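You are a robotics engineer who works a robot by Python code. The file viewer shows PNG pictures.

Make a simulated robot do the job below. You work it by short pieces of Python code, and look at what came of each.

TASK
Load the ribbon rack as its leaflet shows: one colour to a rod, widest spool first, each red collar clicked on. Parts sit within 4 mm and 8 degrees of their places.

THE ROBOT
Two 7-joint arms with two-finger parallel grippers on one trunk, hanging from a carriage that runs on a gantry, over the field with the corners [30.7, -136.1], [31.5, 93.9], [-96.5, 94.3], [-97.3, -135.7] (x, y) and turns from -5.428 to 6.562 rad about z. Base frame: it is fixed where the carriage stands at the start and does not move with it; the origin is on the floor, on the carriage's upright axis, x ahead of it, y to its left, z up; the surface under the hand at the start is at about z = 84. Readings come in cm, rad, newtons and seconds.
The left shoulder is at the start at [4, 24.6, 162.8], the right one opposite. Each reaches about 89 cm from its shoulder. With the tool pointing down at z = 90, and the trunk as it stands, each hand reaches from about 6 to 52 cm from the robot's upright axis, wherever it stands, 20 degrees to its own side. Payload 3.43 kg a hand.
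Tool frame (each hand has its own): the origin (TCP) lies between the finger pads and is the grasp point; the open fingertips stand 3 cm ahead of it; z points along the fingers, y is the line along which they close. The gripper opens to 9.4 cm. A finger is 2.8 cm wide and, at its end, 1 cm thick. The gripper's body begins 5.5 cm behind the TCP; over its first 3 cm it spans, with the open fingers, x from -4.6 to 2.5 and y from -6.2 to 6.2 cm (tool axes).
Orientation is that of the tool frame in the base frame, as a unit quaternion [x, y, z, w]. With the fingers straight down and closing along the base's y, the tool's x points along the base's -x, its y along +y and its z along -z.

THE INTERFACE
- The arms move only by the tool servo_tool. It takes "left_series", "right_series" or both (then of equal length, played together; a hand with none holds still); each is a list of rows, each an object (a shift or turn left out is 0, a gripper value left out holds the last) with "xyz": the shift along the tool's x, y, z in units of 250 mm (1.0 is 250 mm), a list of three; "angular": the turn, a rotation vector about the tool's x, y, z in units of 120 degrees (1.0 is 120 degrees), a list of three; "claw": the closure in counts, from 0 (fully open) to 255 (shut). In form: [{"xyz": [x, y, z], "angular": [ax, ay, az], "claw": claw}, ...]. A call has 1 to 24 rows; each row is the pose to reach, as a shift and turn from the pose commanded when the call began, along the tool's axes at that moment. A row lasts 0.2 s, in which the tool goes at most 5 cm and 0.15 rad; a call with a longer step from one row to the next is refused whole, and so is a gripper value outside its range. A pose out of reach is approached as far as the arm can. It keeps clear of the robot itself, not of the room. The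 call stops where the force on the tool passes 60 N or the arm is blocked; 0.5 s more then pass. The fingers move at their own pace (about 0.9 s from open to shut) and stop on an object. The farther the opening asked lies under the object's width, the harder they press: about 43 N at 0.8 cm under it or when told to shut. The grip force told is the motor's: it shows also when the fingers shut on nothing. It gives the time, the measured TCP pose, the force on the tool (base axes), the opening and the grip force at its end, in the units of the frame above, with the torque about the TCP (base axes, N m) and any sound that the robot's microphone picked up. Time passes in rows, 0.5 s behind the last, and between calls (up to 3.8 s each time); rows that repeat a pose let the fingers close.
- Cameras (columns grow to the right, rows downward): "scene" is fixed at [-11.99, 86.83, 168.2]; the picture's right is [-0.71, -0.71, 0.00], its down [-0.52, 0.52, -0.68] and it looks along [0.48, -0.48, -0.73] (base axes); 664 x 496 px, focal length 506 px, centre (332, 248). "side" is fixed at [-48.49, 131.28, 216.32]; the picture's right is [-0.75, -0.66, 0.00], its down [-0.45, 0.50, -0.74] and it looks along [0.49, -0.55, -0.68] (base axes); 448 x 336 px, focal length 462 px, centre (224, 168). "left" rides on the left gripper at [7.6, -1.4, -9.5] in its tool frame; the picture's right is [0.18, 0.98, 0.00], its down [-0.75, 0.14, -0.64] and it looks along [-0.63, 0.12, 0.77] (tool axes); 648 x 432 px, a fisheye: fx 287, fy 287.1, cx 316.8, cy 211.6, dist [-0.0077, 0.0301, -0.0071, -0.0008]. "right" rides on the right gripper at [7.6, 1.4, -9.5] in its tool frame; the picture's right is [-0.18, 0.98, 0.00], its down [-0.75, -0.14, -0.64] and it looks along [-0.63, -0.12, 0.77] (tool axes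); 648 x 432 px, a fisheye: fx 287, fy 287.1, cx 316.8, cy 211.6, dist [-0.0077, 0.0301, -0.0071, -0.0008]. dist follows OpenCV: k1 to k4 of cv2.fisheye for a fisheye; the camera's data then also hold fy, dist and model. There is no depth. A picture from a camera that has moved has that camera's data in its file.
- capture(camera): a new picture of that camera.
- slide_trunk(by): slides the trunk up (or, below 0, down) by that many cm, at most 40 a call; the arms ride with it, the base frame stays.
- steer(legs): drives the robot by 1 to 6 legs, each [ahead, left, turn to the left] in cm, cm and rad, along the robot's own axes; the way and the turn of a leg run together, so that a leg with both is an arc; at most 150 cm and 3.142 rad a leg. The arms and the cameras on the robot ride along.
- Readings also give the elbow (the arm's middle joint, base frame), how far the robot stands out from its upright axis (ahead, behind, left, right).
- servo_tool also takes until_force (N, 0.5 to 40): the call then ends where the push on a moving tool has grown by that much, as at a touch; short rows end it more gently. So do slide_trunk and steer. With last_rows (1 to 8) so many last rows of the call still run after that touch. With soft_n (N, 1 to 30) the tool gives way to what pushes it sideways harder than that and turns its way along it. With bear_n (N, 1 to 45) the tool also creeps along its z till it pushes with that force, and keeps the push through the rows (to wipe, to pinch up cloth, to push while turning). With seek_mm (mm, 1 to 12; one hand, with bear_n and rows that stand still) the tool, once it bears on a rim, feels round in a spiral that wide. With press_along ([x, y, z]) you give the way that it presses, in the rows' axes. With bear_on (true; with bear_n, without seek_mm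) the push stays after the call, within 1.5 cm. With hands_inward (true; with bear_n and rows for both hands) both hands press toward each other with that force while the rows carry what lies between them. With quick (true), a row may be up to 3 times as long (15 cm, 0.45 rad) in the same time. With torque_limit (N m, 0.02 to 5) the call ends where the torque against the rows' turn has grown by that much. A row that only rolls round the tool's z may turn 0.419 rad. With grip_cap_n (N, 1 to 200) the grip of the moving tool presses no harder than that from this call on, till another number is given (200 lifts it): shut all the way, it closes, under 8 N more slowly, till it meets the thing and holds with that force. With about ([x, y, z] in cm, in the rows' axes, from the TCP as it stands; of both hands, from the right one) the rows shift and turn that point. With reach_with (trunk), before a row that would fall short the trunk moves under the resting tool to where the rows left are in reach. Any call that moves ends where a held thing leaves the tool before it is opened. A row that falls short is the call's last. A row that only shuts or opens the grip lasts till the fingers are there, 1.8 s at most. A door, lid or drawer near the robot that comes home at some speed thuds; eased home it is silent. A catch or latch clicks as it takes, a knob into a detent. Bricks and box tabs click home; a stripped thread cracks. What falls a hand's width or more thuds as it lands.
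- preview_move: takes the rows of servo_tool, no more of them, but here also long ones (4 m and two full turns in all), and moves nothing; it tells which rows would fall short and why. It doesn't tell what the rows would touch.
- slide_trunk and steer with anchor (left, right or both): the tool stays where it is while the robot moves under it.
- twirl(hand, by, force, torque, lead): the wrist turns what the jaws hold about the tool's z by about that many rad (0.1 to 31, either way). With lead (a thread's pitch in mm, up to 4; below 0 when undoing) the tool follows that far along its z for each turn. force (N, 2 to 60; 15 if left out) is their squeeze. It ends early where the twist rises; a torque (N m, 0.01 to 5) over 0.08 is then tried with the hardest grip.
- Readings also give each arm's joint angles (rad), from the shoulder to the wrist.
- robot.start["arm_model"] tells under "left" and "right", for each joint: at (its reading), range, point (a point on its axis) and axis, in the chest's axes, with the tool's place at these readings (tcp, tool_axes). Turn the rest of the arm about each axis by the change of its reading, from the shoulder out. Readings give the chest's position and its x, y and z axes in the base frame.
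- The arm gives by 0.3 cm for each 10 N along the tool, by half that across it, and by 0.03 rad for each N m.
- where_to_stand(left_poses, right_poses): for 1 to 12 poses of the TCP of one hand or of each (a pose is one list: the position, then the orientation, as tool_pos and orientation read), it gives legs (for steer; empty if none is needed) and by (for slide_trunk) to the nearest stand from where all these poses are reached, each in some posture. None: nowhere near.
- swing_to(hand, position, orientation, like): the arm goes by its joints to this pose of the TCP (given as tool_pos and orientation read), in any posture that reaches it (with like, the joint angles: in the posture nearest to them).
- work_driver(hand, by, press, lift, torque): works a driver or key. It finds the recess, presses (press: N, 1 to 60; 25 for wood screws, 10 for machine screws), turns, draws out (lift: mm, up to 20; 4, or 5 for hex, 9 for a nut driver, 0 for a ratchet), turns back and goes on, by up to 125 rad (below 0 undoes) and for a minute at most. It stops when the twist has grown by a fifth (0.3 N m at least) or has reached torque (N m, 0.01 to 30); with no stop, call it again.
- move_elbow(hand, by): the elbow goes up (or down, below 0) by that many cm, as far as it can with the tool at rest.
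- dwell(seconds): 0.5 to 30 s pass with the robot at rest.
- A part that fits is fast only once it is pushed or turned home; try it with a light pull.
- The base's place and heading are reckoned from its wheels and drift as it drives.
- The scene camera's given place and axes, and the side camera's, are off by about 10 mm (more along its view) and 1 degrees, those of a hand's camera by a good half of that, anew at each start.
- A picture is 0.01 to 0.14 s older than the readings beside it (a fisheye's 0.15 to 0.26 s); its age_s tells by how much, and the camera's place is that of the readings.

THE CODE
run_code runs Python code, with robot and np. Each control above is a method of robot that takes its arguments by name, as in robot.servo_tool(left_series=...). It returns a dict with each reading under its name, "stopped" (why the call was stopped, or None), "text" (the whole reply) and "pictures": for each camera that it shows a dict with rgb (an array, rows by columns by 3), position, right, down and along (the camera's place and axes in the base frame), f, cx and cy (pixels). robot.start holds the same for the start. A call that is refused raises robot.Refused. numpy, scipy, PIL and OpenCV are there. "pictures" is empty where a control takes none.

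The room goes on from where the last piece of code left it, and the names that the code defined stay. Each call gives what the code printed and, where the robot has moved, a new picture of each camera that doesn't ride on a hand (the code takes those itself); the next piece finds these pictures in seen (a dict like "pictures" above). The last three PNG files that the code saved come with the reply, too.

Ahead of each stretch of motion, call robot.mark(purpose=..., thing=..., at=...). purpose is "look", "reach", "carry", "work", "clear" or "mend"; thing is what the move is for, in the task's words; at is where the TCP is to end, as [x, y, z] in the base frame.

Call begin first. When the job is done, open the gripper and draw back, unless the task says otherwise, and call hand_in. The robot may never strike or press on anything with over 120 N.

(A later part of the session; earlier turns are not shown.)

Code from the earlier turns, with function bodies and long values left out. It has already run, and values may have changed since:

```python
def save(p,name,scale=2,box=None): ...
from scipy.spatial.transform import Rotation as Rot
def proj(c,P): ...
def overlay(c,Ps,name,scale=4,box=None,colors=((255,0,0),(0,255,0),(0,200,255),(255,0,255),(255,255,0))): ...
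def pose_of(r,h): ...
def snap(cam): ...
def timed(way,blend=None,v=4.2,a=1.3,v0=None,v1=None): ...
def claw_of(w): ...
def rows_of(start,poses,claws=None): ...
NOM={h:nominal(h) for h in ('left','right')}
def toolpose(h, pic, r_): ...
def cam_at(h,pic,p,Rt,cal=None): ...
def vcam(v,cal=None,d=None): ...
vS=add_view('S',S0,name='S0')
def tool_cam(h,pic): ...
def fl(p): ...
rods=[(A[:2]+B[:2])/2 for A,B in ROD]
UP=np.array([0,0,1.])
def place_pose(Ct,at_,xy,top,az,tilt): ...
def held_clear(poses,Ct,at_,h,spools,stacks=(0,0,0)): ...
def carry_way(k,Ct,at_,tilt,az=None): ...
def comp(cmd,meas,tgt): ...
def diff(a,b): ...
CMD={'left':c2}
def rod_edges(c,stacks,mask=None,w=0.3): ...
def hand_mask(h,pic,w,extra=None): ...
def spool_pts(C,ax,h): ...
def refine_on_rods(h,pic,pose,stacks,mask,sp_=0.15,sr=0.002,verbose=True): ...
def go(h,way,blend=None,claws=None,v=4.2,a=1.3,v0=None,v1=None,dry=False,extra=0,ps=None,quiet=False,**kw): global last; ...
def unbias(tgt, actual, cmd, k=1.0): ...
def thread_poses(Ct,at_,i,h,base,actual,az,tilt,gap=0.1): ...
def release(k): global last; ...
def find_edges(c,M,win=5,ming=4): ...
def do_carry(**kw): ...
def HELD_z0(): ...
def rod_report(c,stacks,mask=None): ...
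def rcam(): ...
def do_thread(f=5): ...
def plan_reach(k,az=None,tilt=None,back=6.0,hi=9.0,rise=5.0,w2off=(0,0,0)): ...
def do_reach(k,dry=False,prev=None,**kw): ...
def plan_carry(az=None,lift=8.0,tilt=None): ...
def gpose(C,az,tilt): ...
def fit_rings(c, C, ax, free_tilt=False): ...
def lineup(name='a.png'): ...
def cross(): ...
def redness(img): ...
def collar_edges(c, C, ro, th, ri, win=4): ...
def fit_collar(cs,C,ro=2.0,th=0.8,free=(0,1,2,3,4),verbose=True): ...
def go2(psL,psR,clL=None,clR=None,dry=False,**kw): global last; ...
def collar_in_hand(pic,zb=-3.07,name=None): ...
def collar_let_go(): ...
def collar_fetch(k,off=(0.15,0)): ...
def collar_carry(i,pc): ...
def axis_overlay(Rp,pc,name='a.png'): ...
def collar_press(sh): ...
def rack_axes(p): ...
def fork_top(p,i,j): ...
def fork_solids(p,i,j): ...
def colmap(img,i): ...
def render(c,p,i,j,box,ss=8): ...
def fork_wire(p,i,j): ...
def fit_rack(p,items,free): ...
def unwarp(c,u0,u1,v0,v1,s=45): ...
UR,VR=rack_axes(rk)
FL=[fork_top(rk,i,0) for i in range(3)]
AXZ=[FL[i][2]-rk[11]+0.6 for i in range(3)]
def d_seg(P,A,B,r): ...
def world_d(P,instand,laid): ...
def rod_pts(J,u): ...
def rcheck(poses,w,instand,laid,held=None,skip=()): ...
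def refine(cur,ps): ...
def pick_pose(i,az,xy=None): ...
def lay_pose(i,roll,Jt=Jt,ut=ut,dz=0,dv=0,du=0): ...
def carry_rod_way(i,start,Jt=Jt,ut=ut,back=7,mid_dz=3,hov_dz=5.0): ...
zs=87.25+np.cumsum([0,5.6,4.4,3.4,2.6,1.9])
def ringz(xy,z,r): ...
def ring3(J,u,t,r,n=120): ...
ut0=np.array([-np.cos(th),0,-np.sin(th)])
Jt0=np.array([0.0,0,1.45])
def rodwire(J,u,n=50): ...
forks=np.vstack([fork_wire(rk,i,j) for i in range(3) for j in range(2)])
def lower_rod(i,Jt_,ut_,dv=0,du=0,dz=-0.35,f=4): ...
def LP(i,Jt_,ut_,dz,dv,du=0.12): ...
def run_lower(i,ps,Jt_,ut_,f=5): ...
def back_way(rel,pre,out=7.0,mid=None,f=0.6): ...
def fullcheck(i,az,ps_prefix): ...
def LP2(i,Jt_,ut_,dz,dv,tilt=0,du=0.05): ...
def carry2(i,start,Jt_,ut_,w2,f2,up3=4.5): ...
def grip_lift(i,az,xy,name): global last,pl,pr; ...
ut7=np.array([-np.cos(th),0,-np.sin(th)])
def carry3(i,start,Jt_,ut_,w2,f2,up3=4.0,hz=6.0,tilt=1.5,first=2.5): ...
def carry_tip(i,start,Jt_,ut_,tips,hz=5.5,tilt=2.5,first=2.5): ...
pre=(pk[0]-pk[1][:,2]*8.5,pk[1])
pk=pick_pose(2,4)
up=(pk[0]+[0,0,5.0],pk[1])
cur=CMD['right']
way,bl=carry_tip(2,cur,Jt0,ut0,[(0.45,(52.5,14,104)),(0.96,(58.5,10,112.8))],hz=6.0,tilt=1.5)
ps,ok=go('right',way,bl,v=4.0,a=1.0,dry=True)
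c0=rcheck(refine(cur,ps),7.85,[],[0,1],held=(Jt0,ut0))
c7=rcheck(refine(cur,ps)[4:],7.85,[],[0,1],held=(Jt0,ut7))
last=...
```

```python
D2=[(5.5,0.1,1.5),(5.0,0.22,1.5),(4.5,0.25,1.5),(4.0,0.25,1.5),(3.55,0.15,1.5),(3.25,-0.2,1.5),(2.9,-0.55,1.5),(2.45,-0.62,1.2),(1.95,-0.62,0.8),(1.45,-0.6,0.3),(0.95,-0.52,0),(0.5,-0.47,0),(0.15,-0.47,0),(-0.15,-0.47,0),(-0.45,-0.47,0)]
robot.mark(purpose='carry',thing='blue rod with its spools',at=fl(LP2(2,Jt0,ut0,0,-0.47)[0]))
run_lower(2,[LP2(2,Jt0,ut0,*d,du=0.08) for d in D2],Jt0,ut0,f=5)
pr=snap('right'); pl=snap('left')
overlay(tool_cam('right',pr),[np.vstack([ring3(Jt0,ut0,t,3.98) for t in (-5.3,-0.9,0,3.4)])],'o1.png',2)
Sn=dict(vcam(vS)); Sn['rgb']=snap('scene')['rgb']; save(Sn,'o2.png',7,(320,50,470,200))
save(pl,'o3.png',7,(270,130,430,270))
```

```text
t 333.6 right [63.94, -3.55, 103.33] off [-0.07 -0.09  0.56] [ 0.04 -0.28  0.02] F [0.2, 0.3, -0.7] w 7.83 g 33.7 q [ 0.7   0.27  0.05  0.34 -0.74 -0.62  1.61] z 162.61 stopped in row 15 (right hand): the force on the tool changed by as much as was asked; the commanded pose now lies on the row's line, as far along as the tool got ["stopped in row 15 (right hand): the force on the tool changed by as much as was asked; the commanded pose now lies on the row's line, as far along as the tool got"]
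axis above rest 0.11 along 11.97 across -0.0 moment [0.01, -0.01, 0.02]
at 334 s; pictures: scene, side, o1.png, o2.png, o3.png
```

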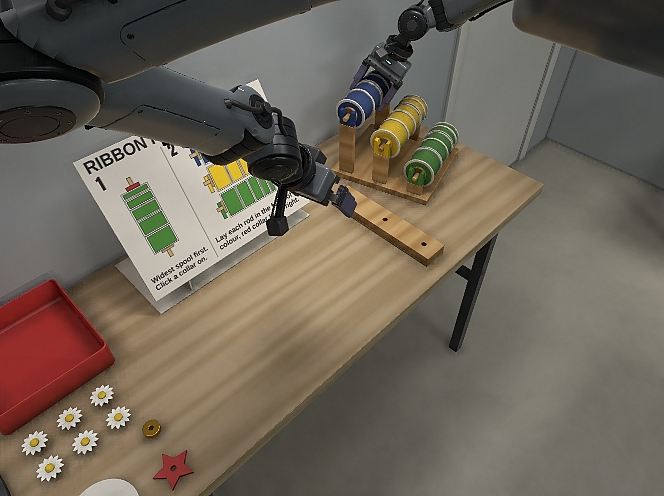

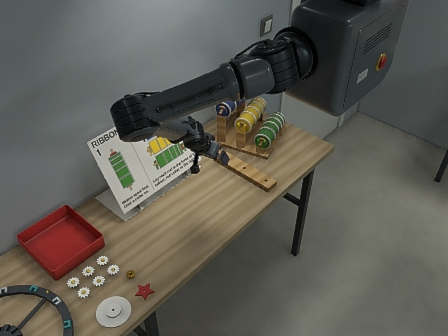

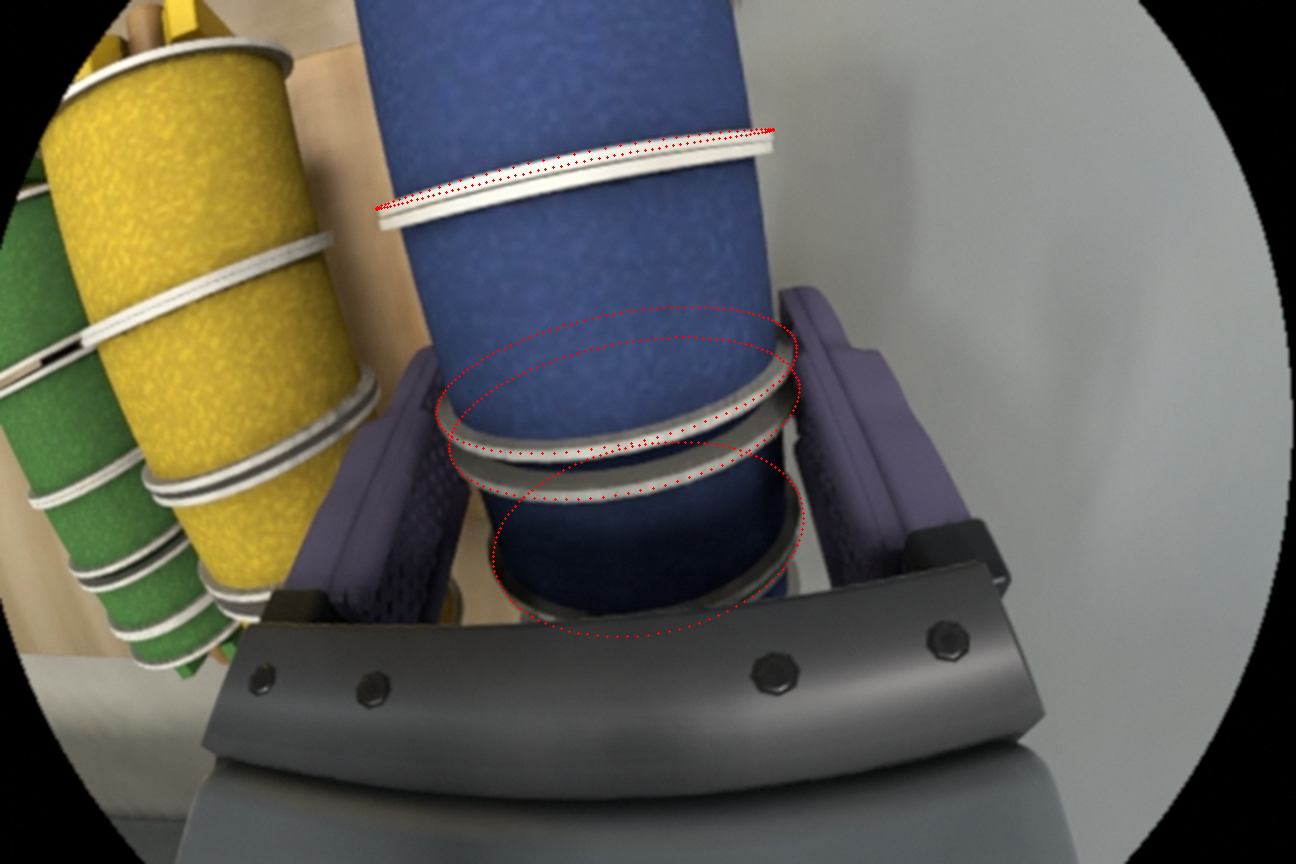

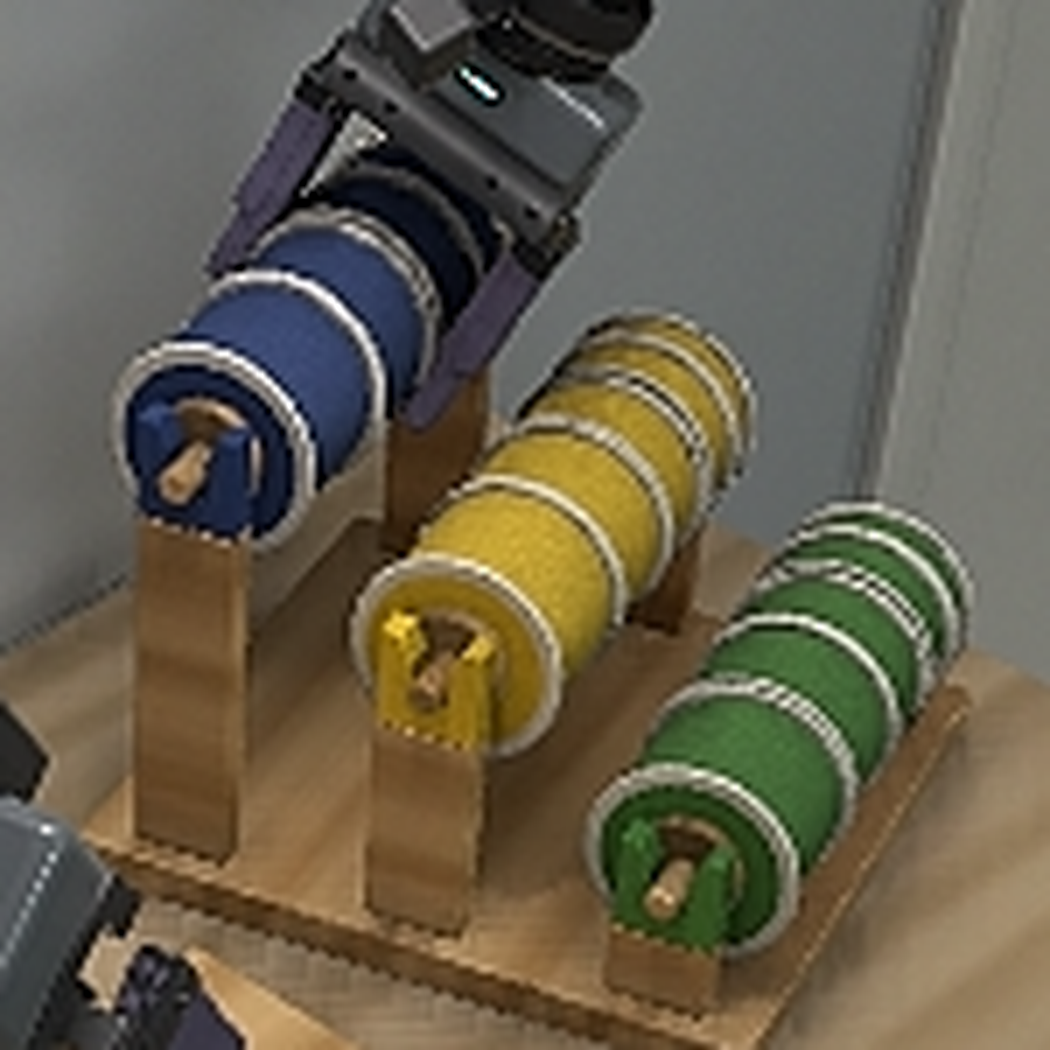

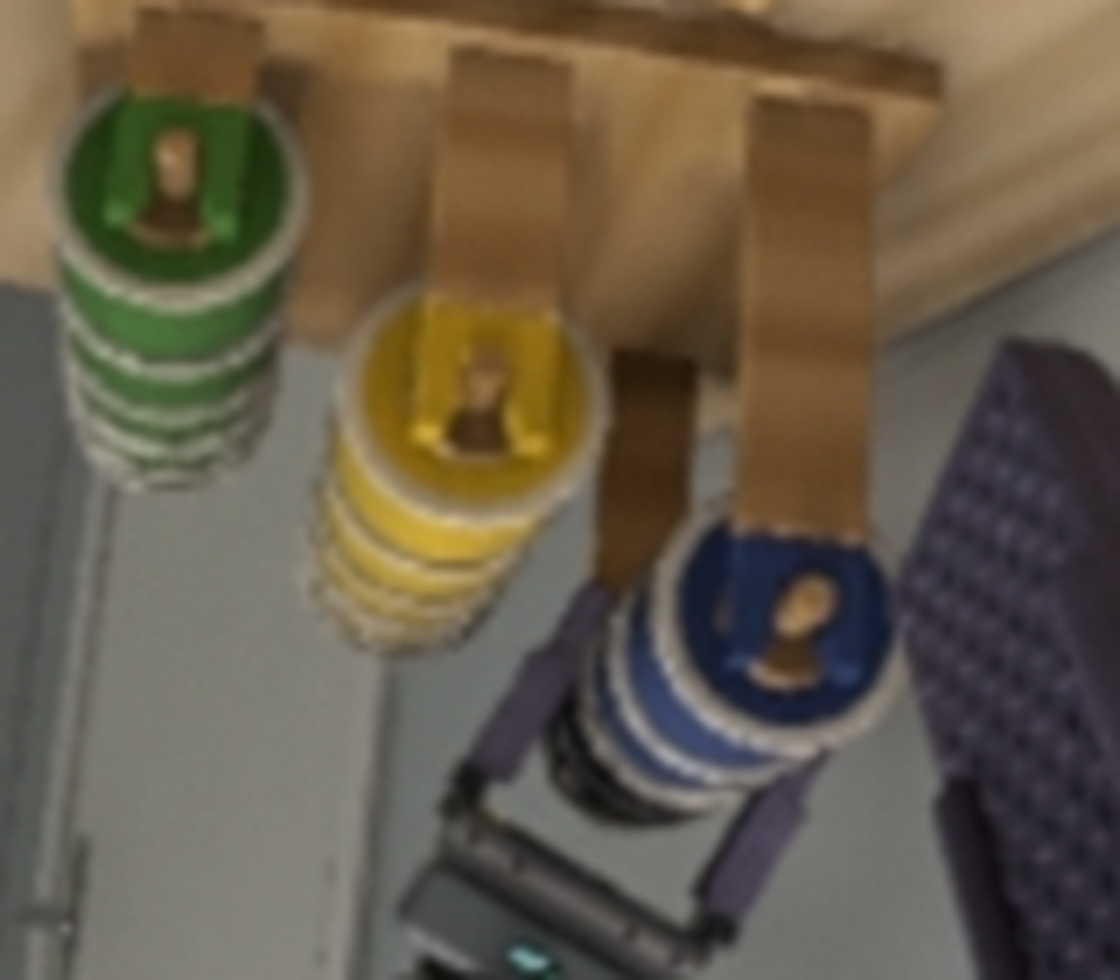

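```python
cur=CMD['right']; rel=(cur[0]-VR*0.25,cur[1])
tcam=NOM['right'][0]
opts=[]
for rot,al,ac,z in [(30,21,-2,128),(35,22,-3,126),(25,20,-3,128)]:
    Rb=lay_pose(1,10,Jt0,ut0)[1]; Rf=Rb@Rot.from_euler('y',rot,degrees=True).as_matrix()
    C=np.r_[FL[1][:2],z]+VR*al+UR*ac; fin=(C-Rf@tcam,Rf)
    way=[(rel[0]-rel[1][:,2]*7.5,rel[1]),fin]; ps=timed([rel]+way,[3],4.2,1.3)
    _,ok=go('right',None,ps=ps,dry=True)
    c=cam_at('right',pr,*fin)
    print(np.round(fin[0],1),np.round(Rf[:,2],2),ok,rcheck(refine(rel,ps)[6:],9.4,[],[0,1,2]),np.round(proj(c,np.array([FL[i]+VR*22*j for i in range(3) for j in range(2)]))).tolist())
    opts.append((fin,ps,ok))
```

```text
10 rows; every row is in reach
[ 56.3 -13.9 115.8] [-0.07  0.69 -0.72] True [(3.0, 'h:laid2', 0), (4.4, 'h:laid1', 0), (8.4, 'h:fork21', 0), (9.3, 'h:fork11', 0)] [[227.0, 90.0], [240.0, 253.0], [295.0, 58.0], [319.0, 246.0], [384.0, 26.0], [429.0, 233.0]]
11 rows; every row is in reach
[ 55.3 -14.1 113.9] [-0.1   0.75 -0.65] True [(2.7, 'h:laid2', 0), (3.9, 'h:laid1', 0), (8.0, 'h:fork21', 5), (9.1, 'h:fork11', 0)] [[236.0, 99.0], [246.0, 269.0], [308.0, 66.0], [333.0, 260.0], [398.0, 33.0], [451.0, 243.0]]
10 rows; every row is in reach
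[ 55.4 -14.2 115.7] [-0.05  0.63 -0.77] True [(2.7, 'h:laid2', 0), (4.0, 'h:laid1', 0), (8.3, 'h:fork21', 0), (9.1, 'h:fork11', 0)] [[229.0, 71.0], [246.0, 237.0], [300.0, 38.0], [327.0, 229.0], [392.0, 7.0], [436.0, 217.0]]
at 334 s; pictures: scene, side
```

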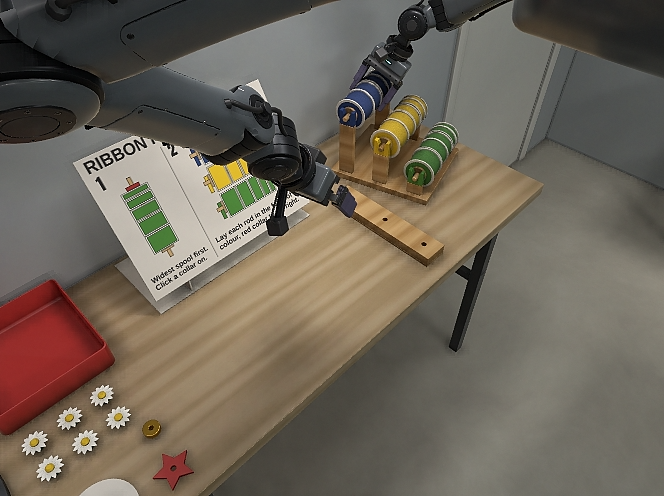

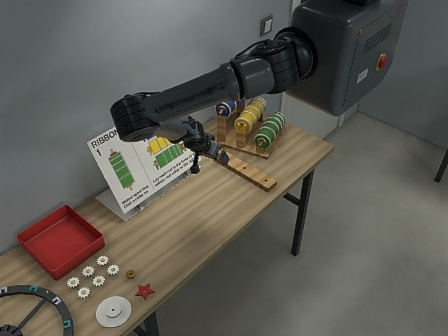

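```python
Rb=lay_pose(1,10,Jt0,ut0)[1]; Rf=Rb@Rot.from_euler('y',30,degrees=True).as_matrix()
C=np.r_[FL[1][:2],133]+VR*21.5+UR*-3; fin=(C-Rf@tcam,Rf)
ps=timed([rel,(rel[0]-rel[1][:,2]*8,rel[1]),fin],[3],4.2,1.3); _,ok=go('right',None,ps=ps,dry=True)
if ok:
    robot.mark(purpose='clear',thing='blue rod with its spools',at=fl(fin[0]))
    go('right',None,ps=[rel,rel],claws={1:claw_of(9.0)})
    if last['right_width']>8.7:
        go('right',None,ps=ps,claws={5:0})
        last=robot.dwell(seconds=0.5)
        pr=snap('right'); pl=snap('left')
        save(np.ascontiguousarray(pr['rgb']),'r.png',4,(170,20,490,290))
        Sn=dict(vcam(vS)); Sn['rgb']=snap('scene')['rgb']; save(Sn,'o2.png',7,(320,50,470,210))
        save(pl,'o3.png',7,(270,130,430,270))
```

```text
10 rows; every row is in reach
t 334.4 right [63.86, -3.26, 103.18] off [-0.01  0.05 -0.15] [ 0.04 -0.28  0.02] F [-0.3, 0.2, 0.2] w 9.03 g 0.0 q [ 0.7   0.26  0.04  0.35 -0.74 -0.62  1.62] z 162.61  
t 337.0 right [55.52, -14.54, 120.5] off [-0.    0.08 -0.26] [ 0.28 -0.06  0.15] F [-0.4, 0.3, 1.0] w 9.43 g 0.1 q [ 0.94  0.52  1.09  0.05 -1.12 -1.78  1.56] z 162.65
at 338 s; pictures: scene, side, r.png, o2.png, o3.png
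```

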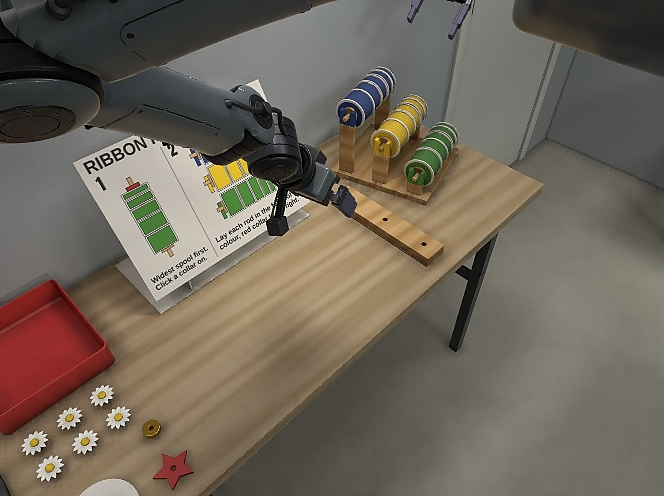

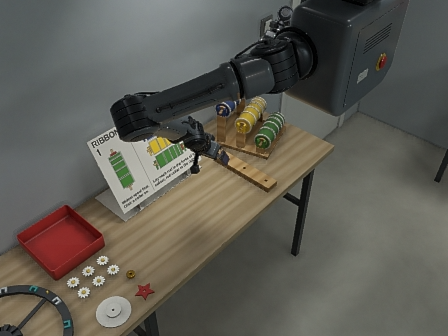

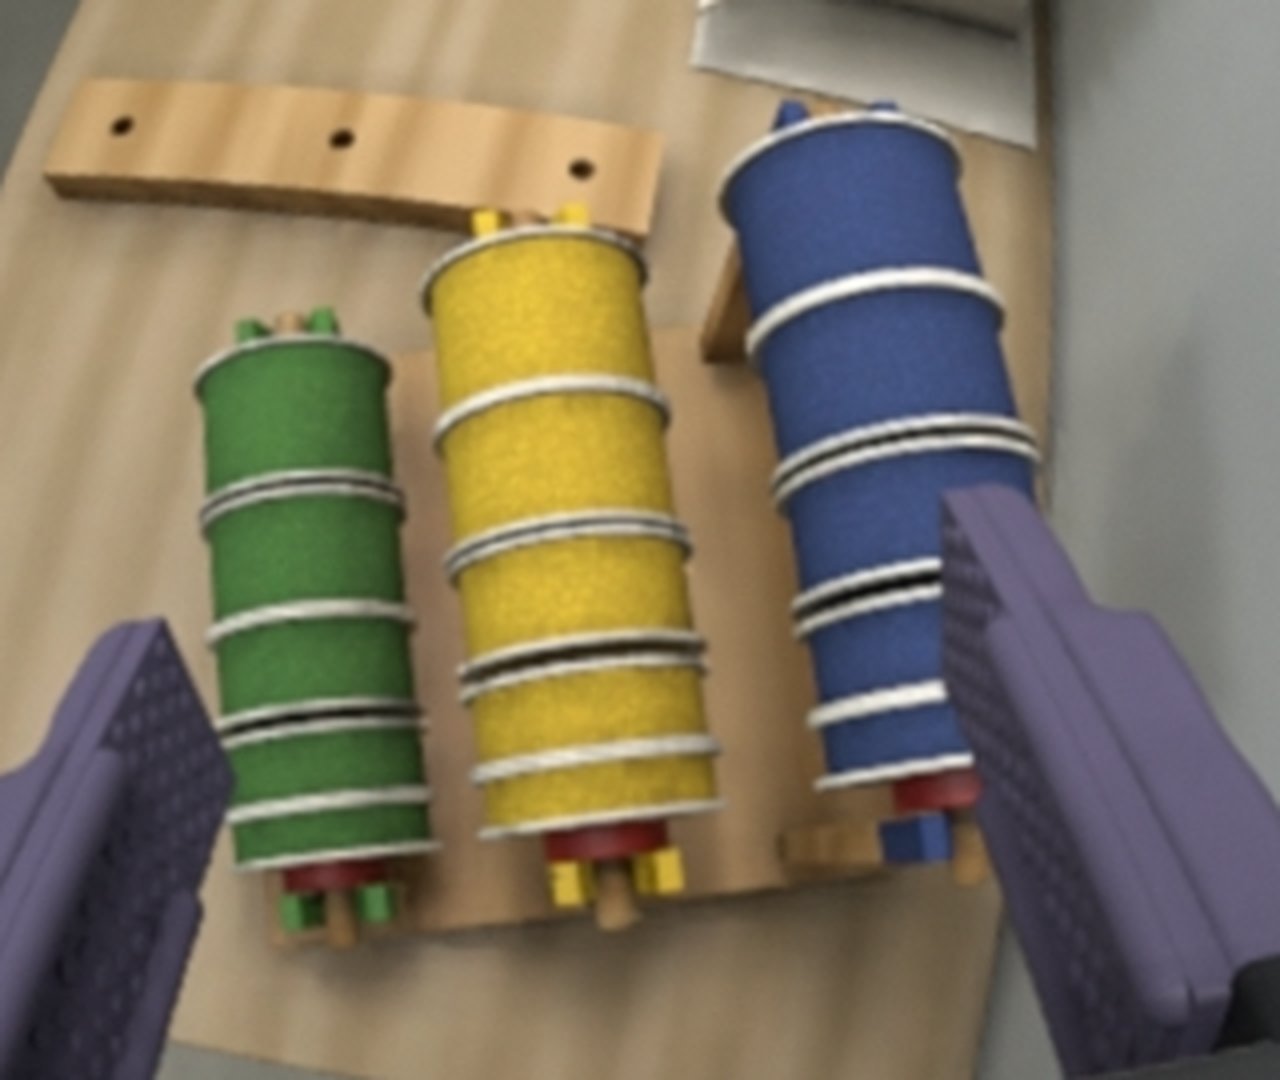

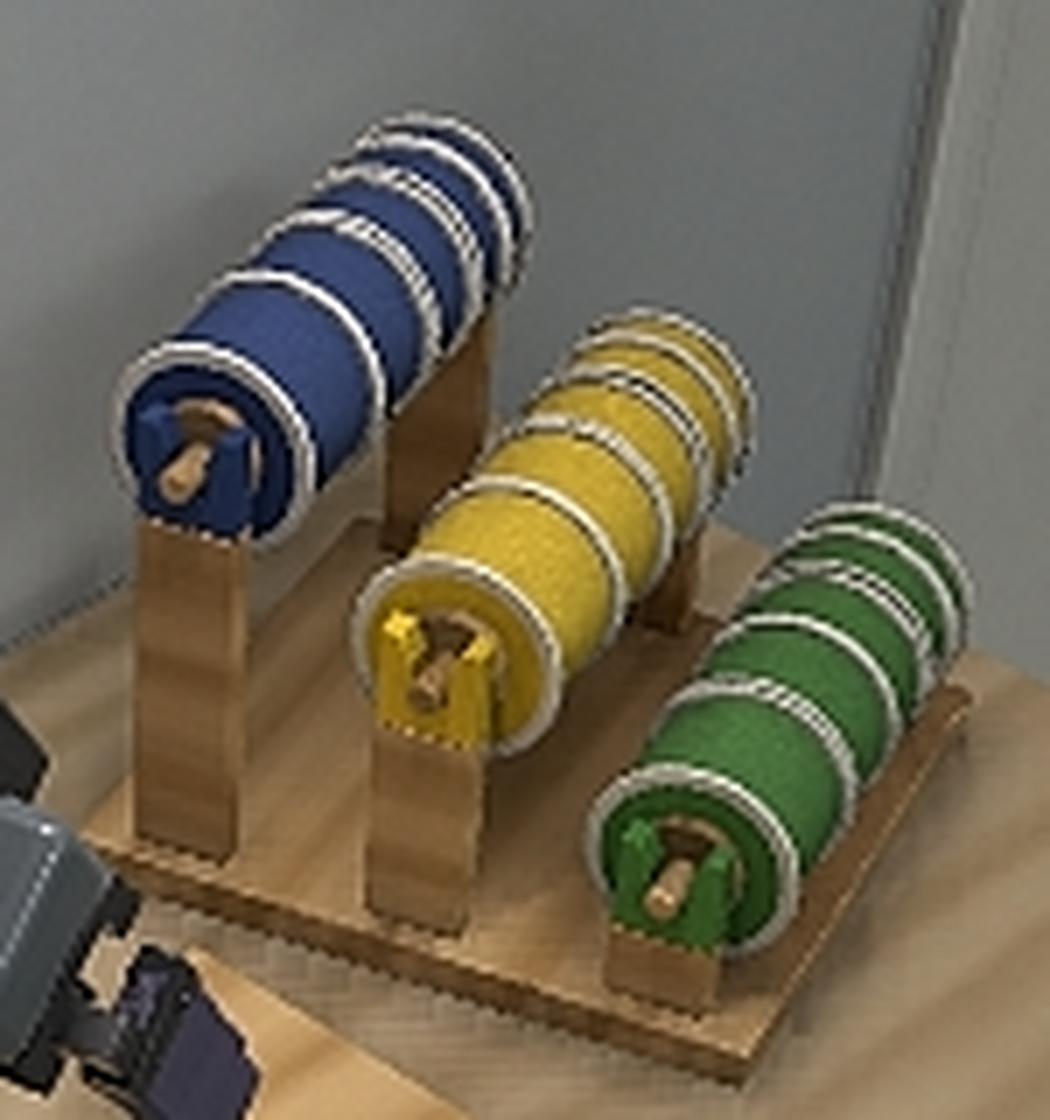

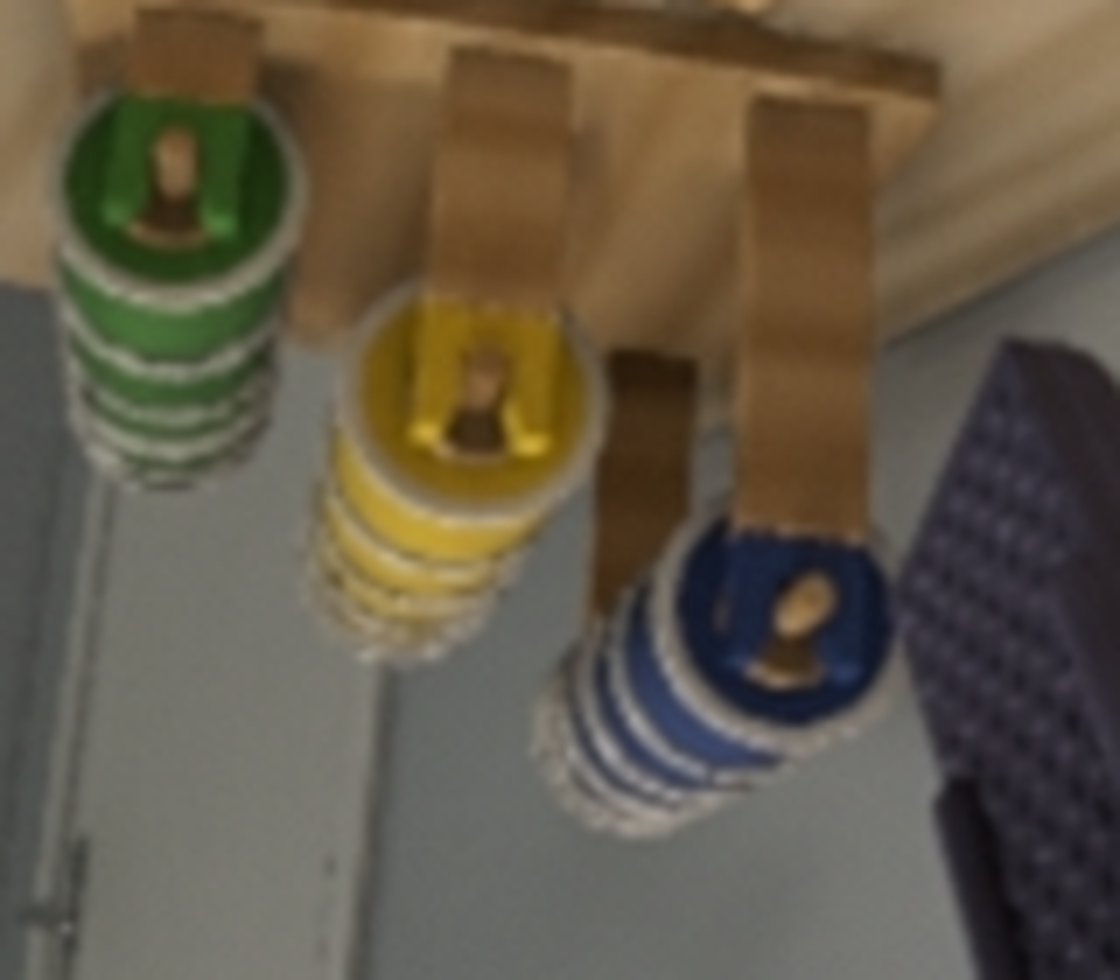

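```python
cW=cam_at('right',pr,*toolpose('right',pr,last)); cL=cam_at('left',pl,*toolpose('left',pl,last))
offs=[[0,.3,.3,.9,.9],[0,0,.2,.9,.9],[0,0,.42,.9,.9]]; Ws=np.array([5.6,4.4,3.4,2.6,1.9])
def laidwire(i,n=70):
    A=np.r_[FL[i][:2],AXZ[i]]; t0=1.25+np.r_[0,np.cumsum(Ws)[:-1]]+offs[i]
    return np.vstack([ring3(A-UP*0.12,VR,t,3.98,n) for t in np.r_[t0,t0+Ws]]+[ring3(A,VR,t,2.0,n//2) for t in (0.7,21.0)]+[ring3(A,VR,t,0.6,14) for t in (-1.6,23.3)])
W=[laidwire(i) for i in range(3)]
overlay(cW,W,'o1.png',4,(200,30,450,270),colors=((255,0,0),)*3)
overlay(cL,W,'o2.png',8,(270,135,410,260),colors=((255,0,0),)*3)
s0=robot.start['pictures']; print(list(s0))
Dn=snap('side')
im=np.hstack([s0['side']['rgb'],Dn['rgb']]); save(im,'o3.png',2)
print(last['left_width'],last['right_width'],last['left_contact_force'],last['right_contact_force'])
```

```text
['scene', 'right', 'left', 'side']
9.4 9.43 [0.3, -1.0, -0.2] [-1.0, 0.4, 0.2]
at 338 s; pictures: o1.png, o2.png, o3.png
```

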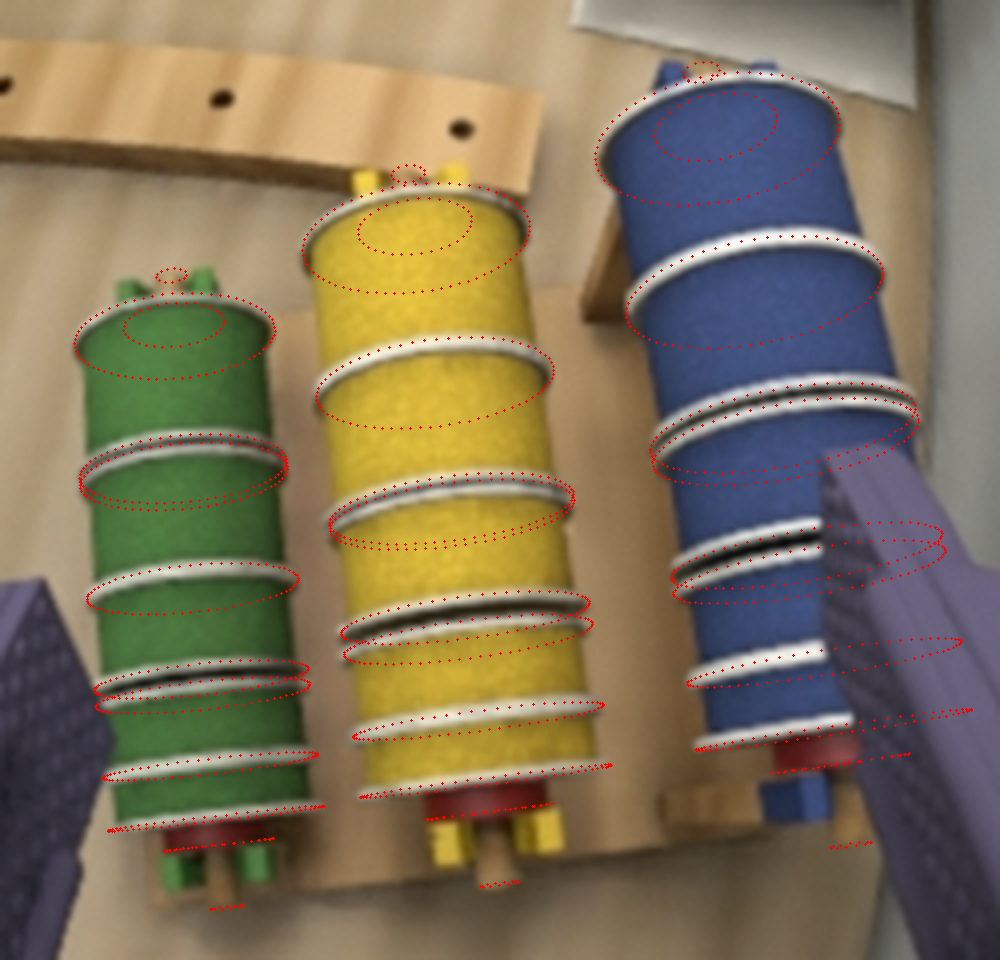

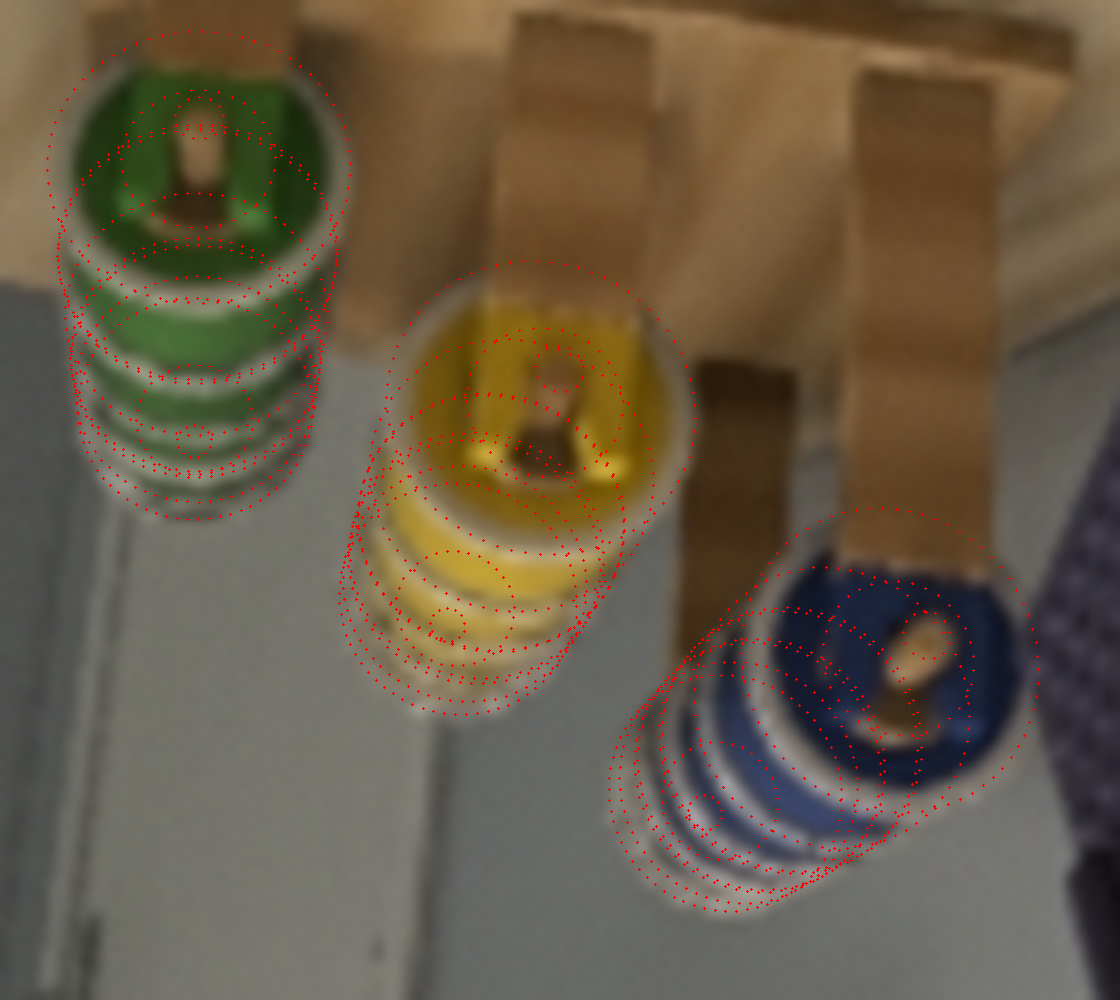

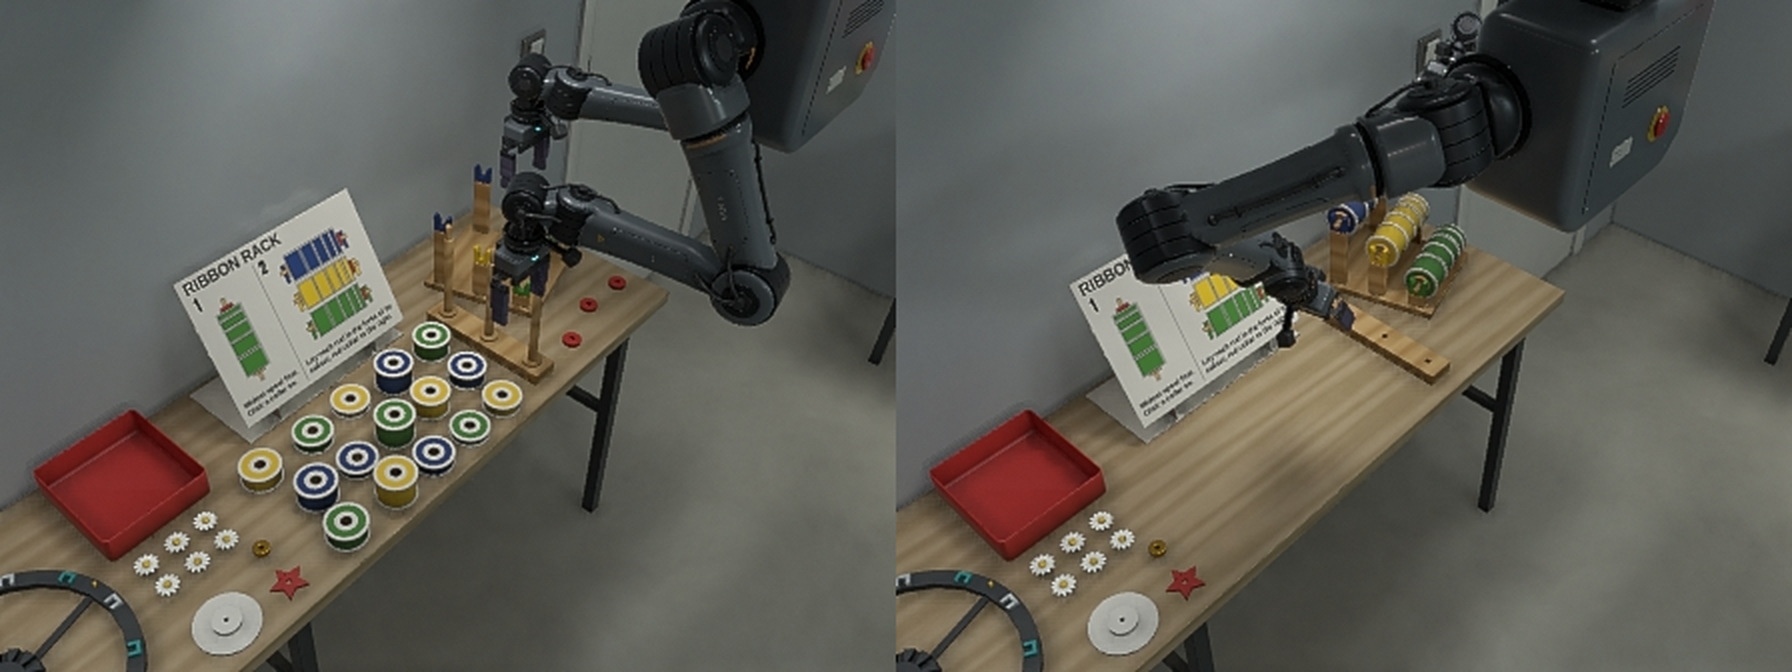

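Request:
hand_in()

```text
Handed in.
```

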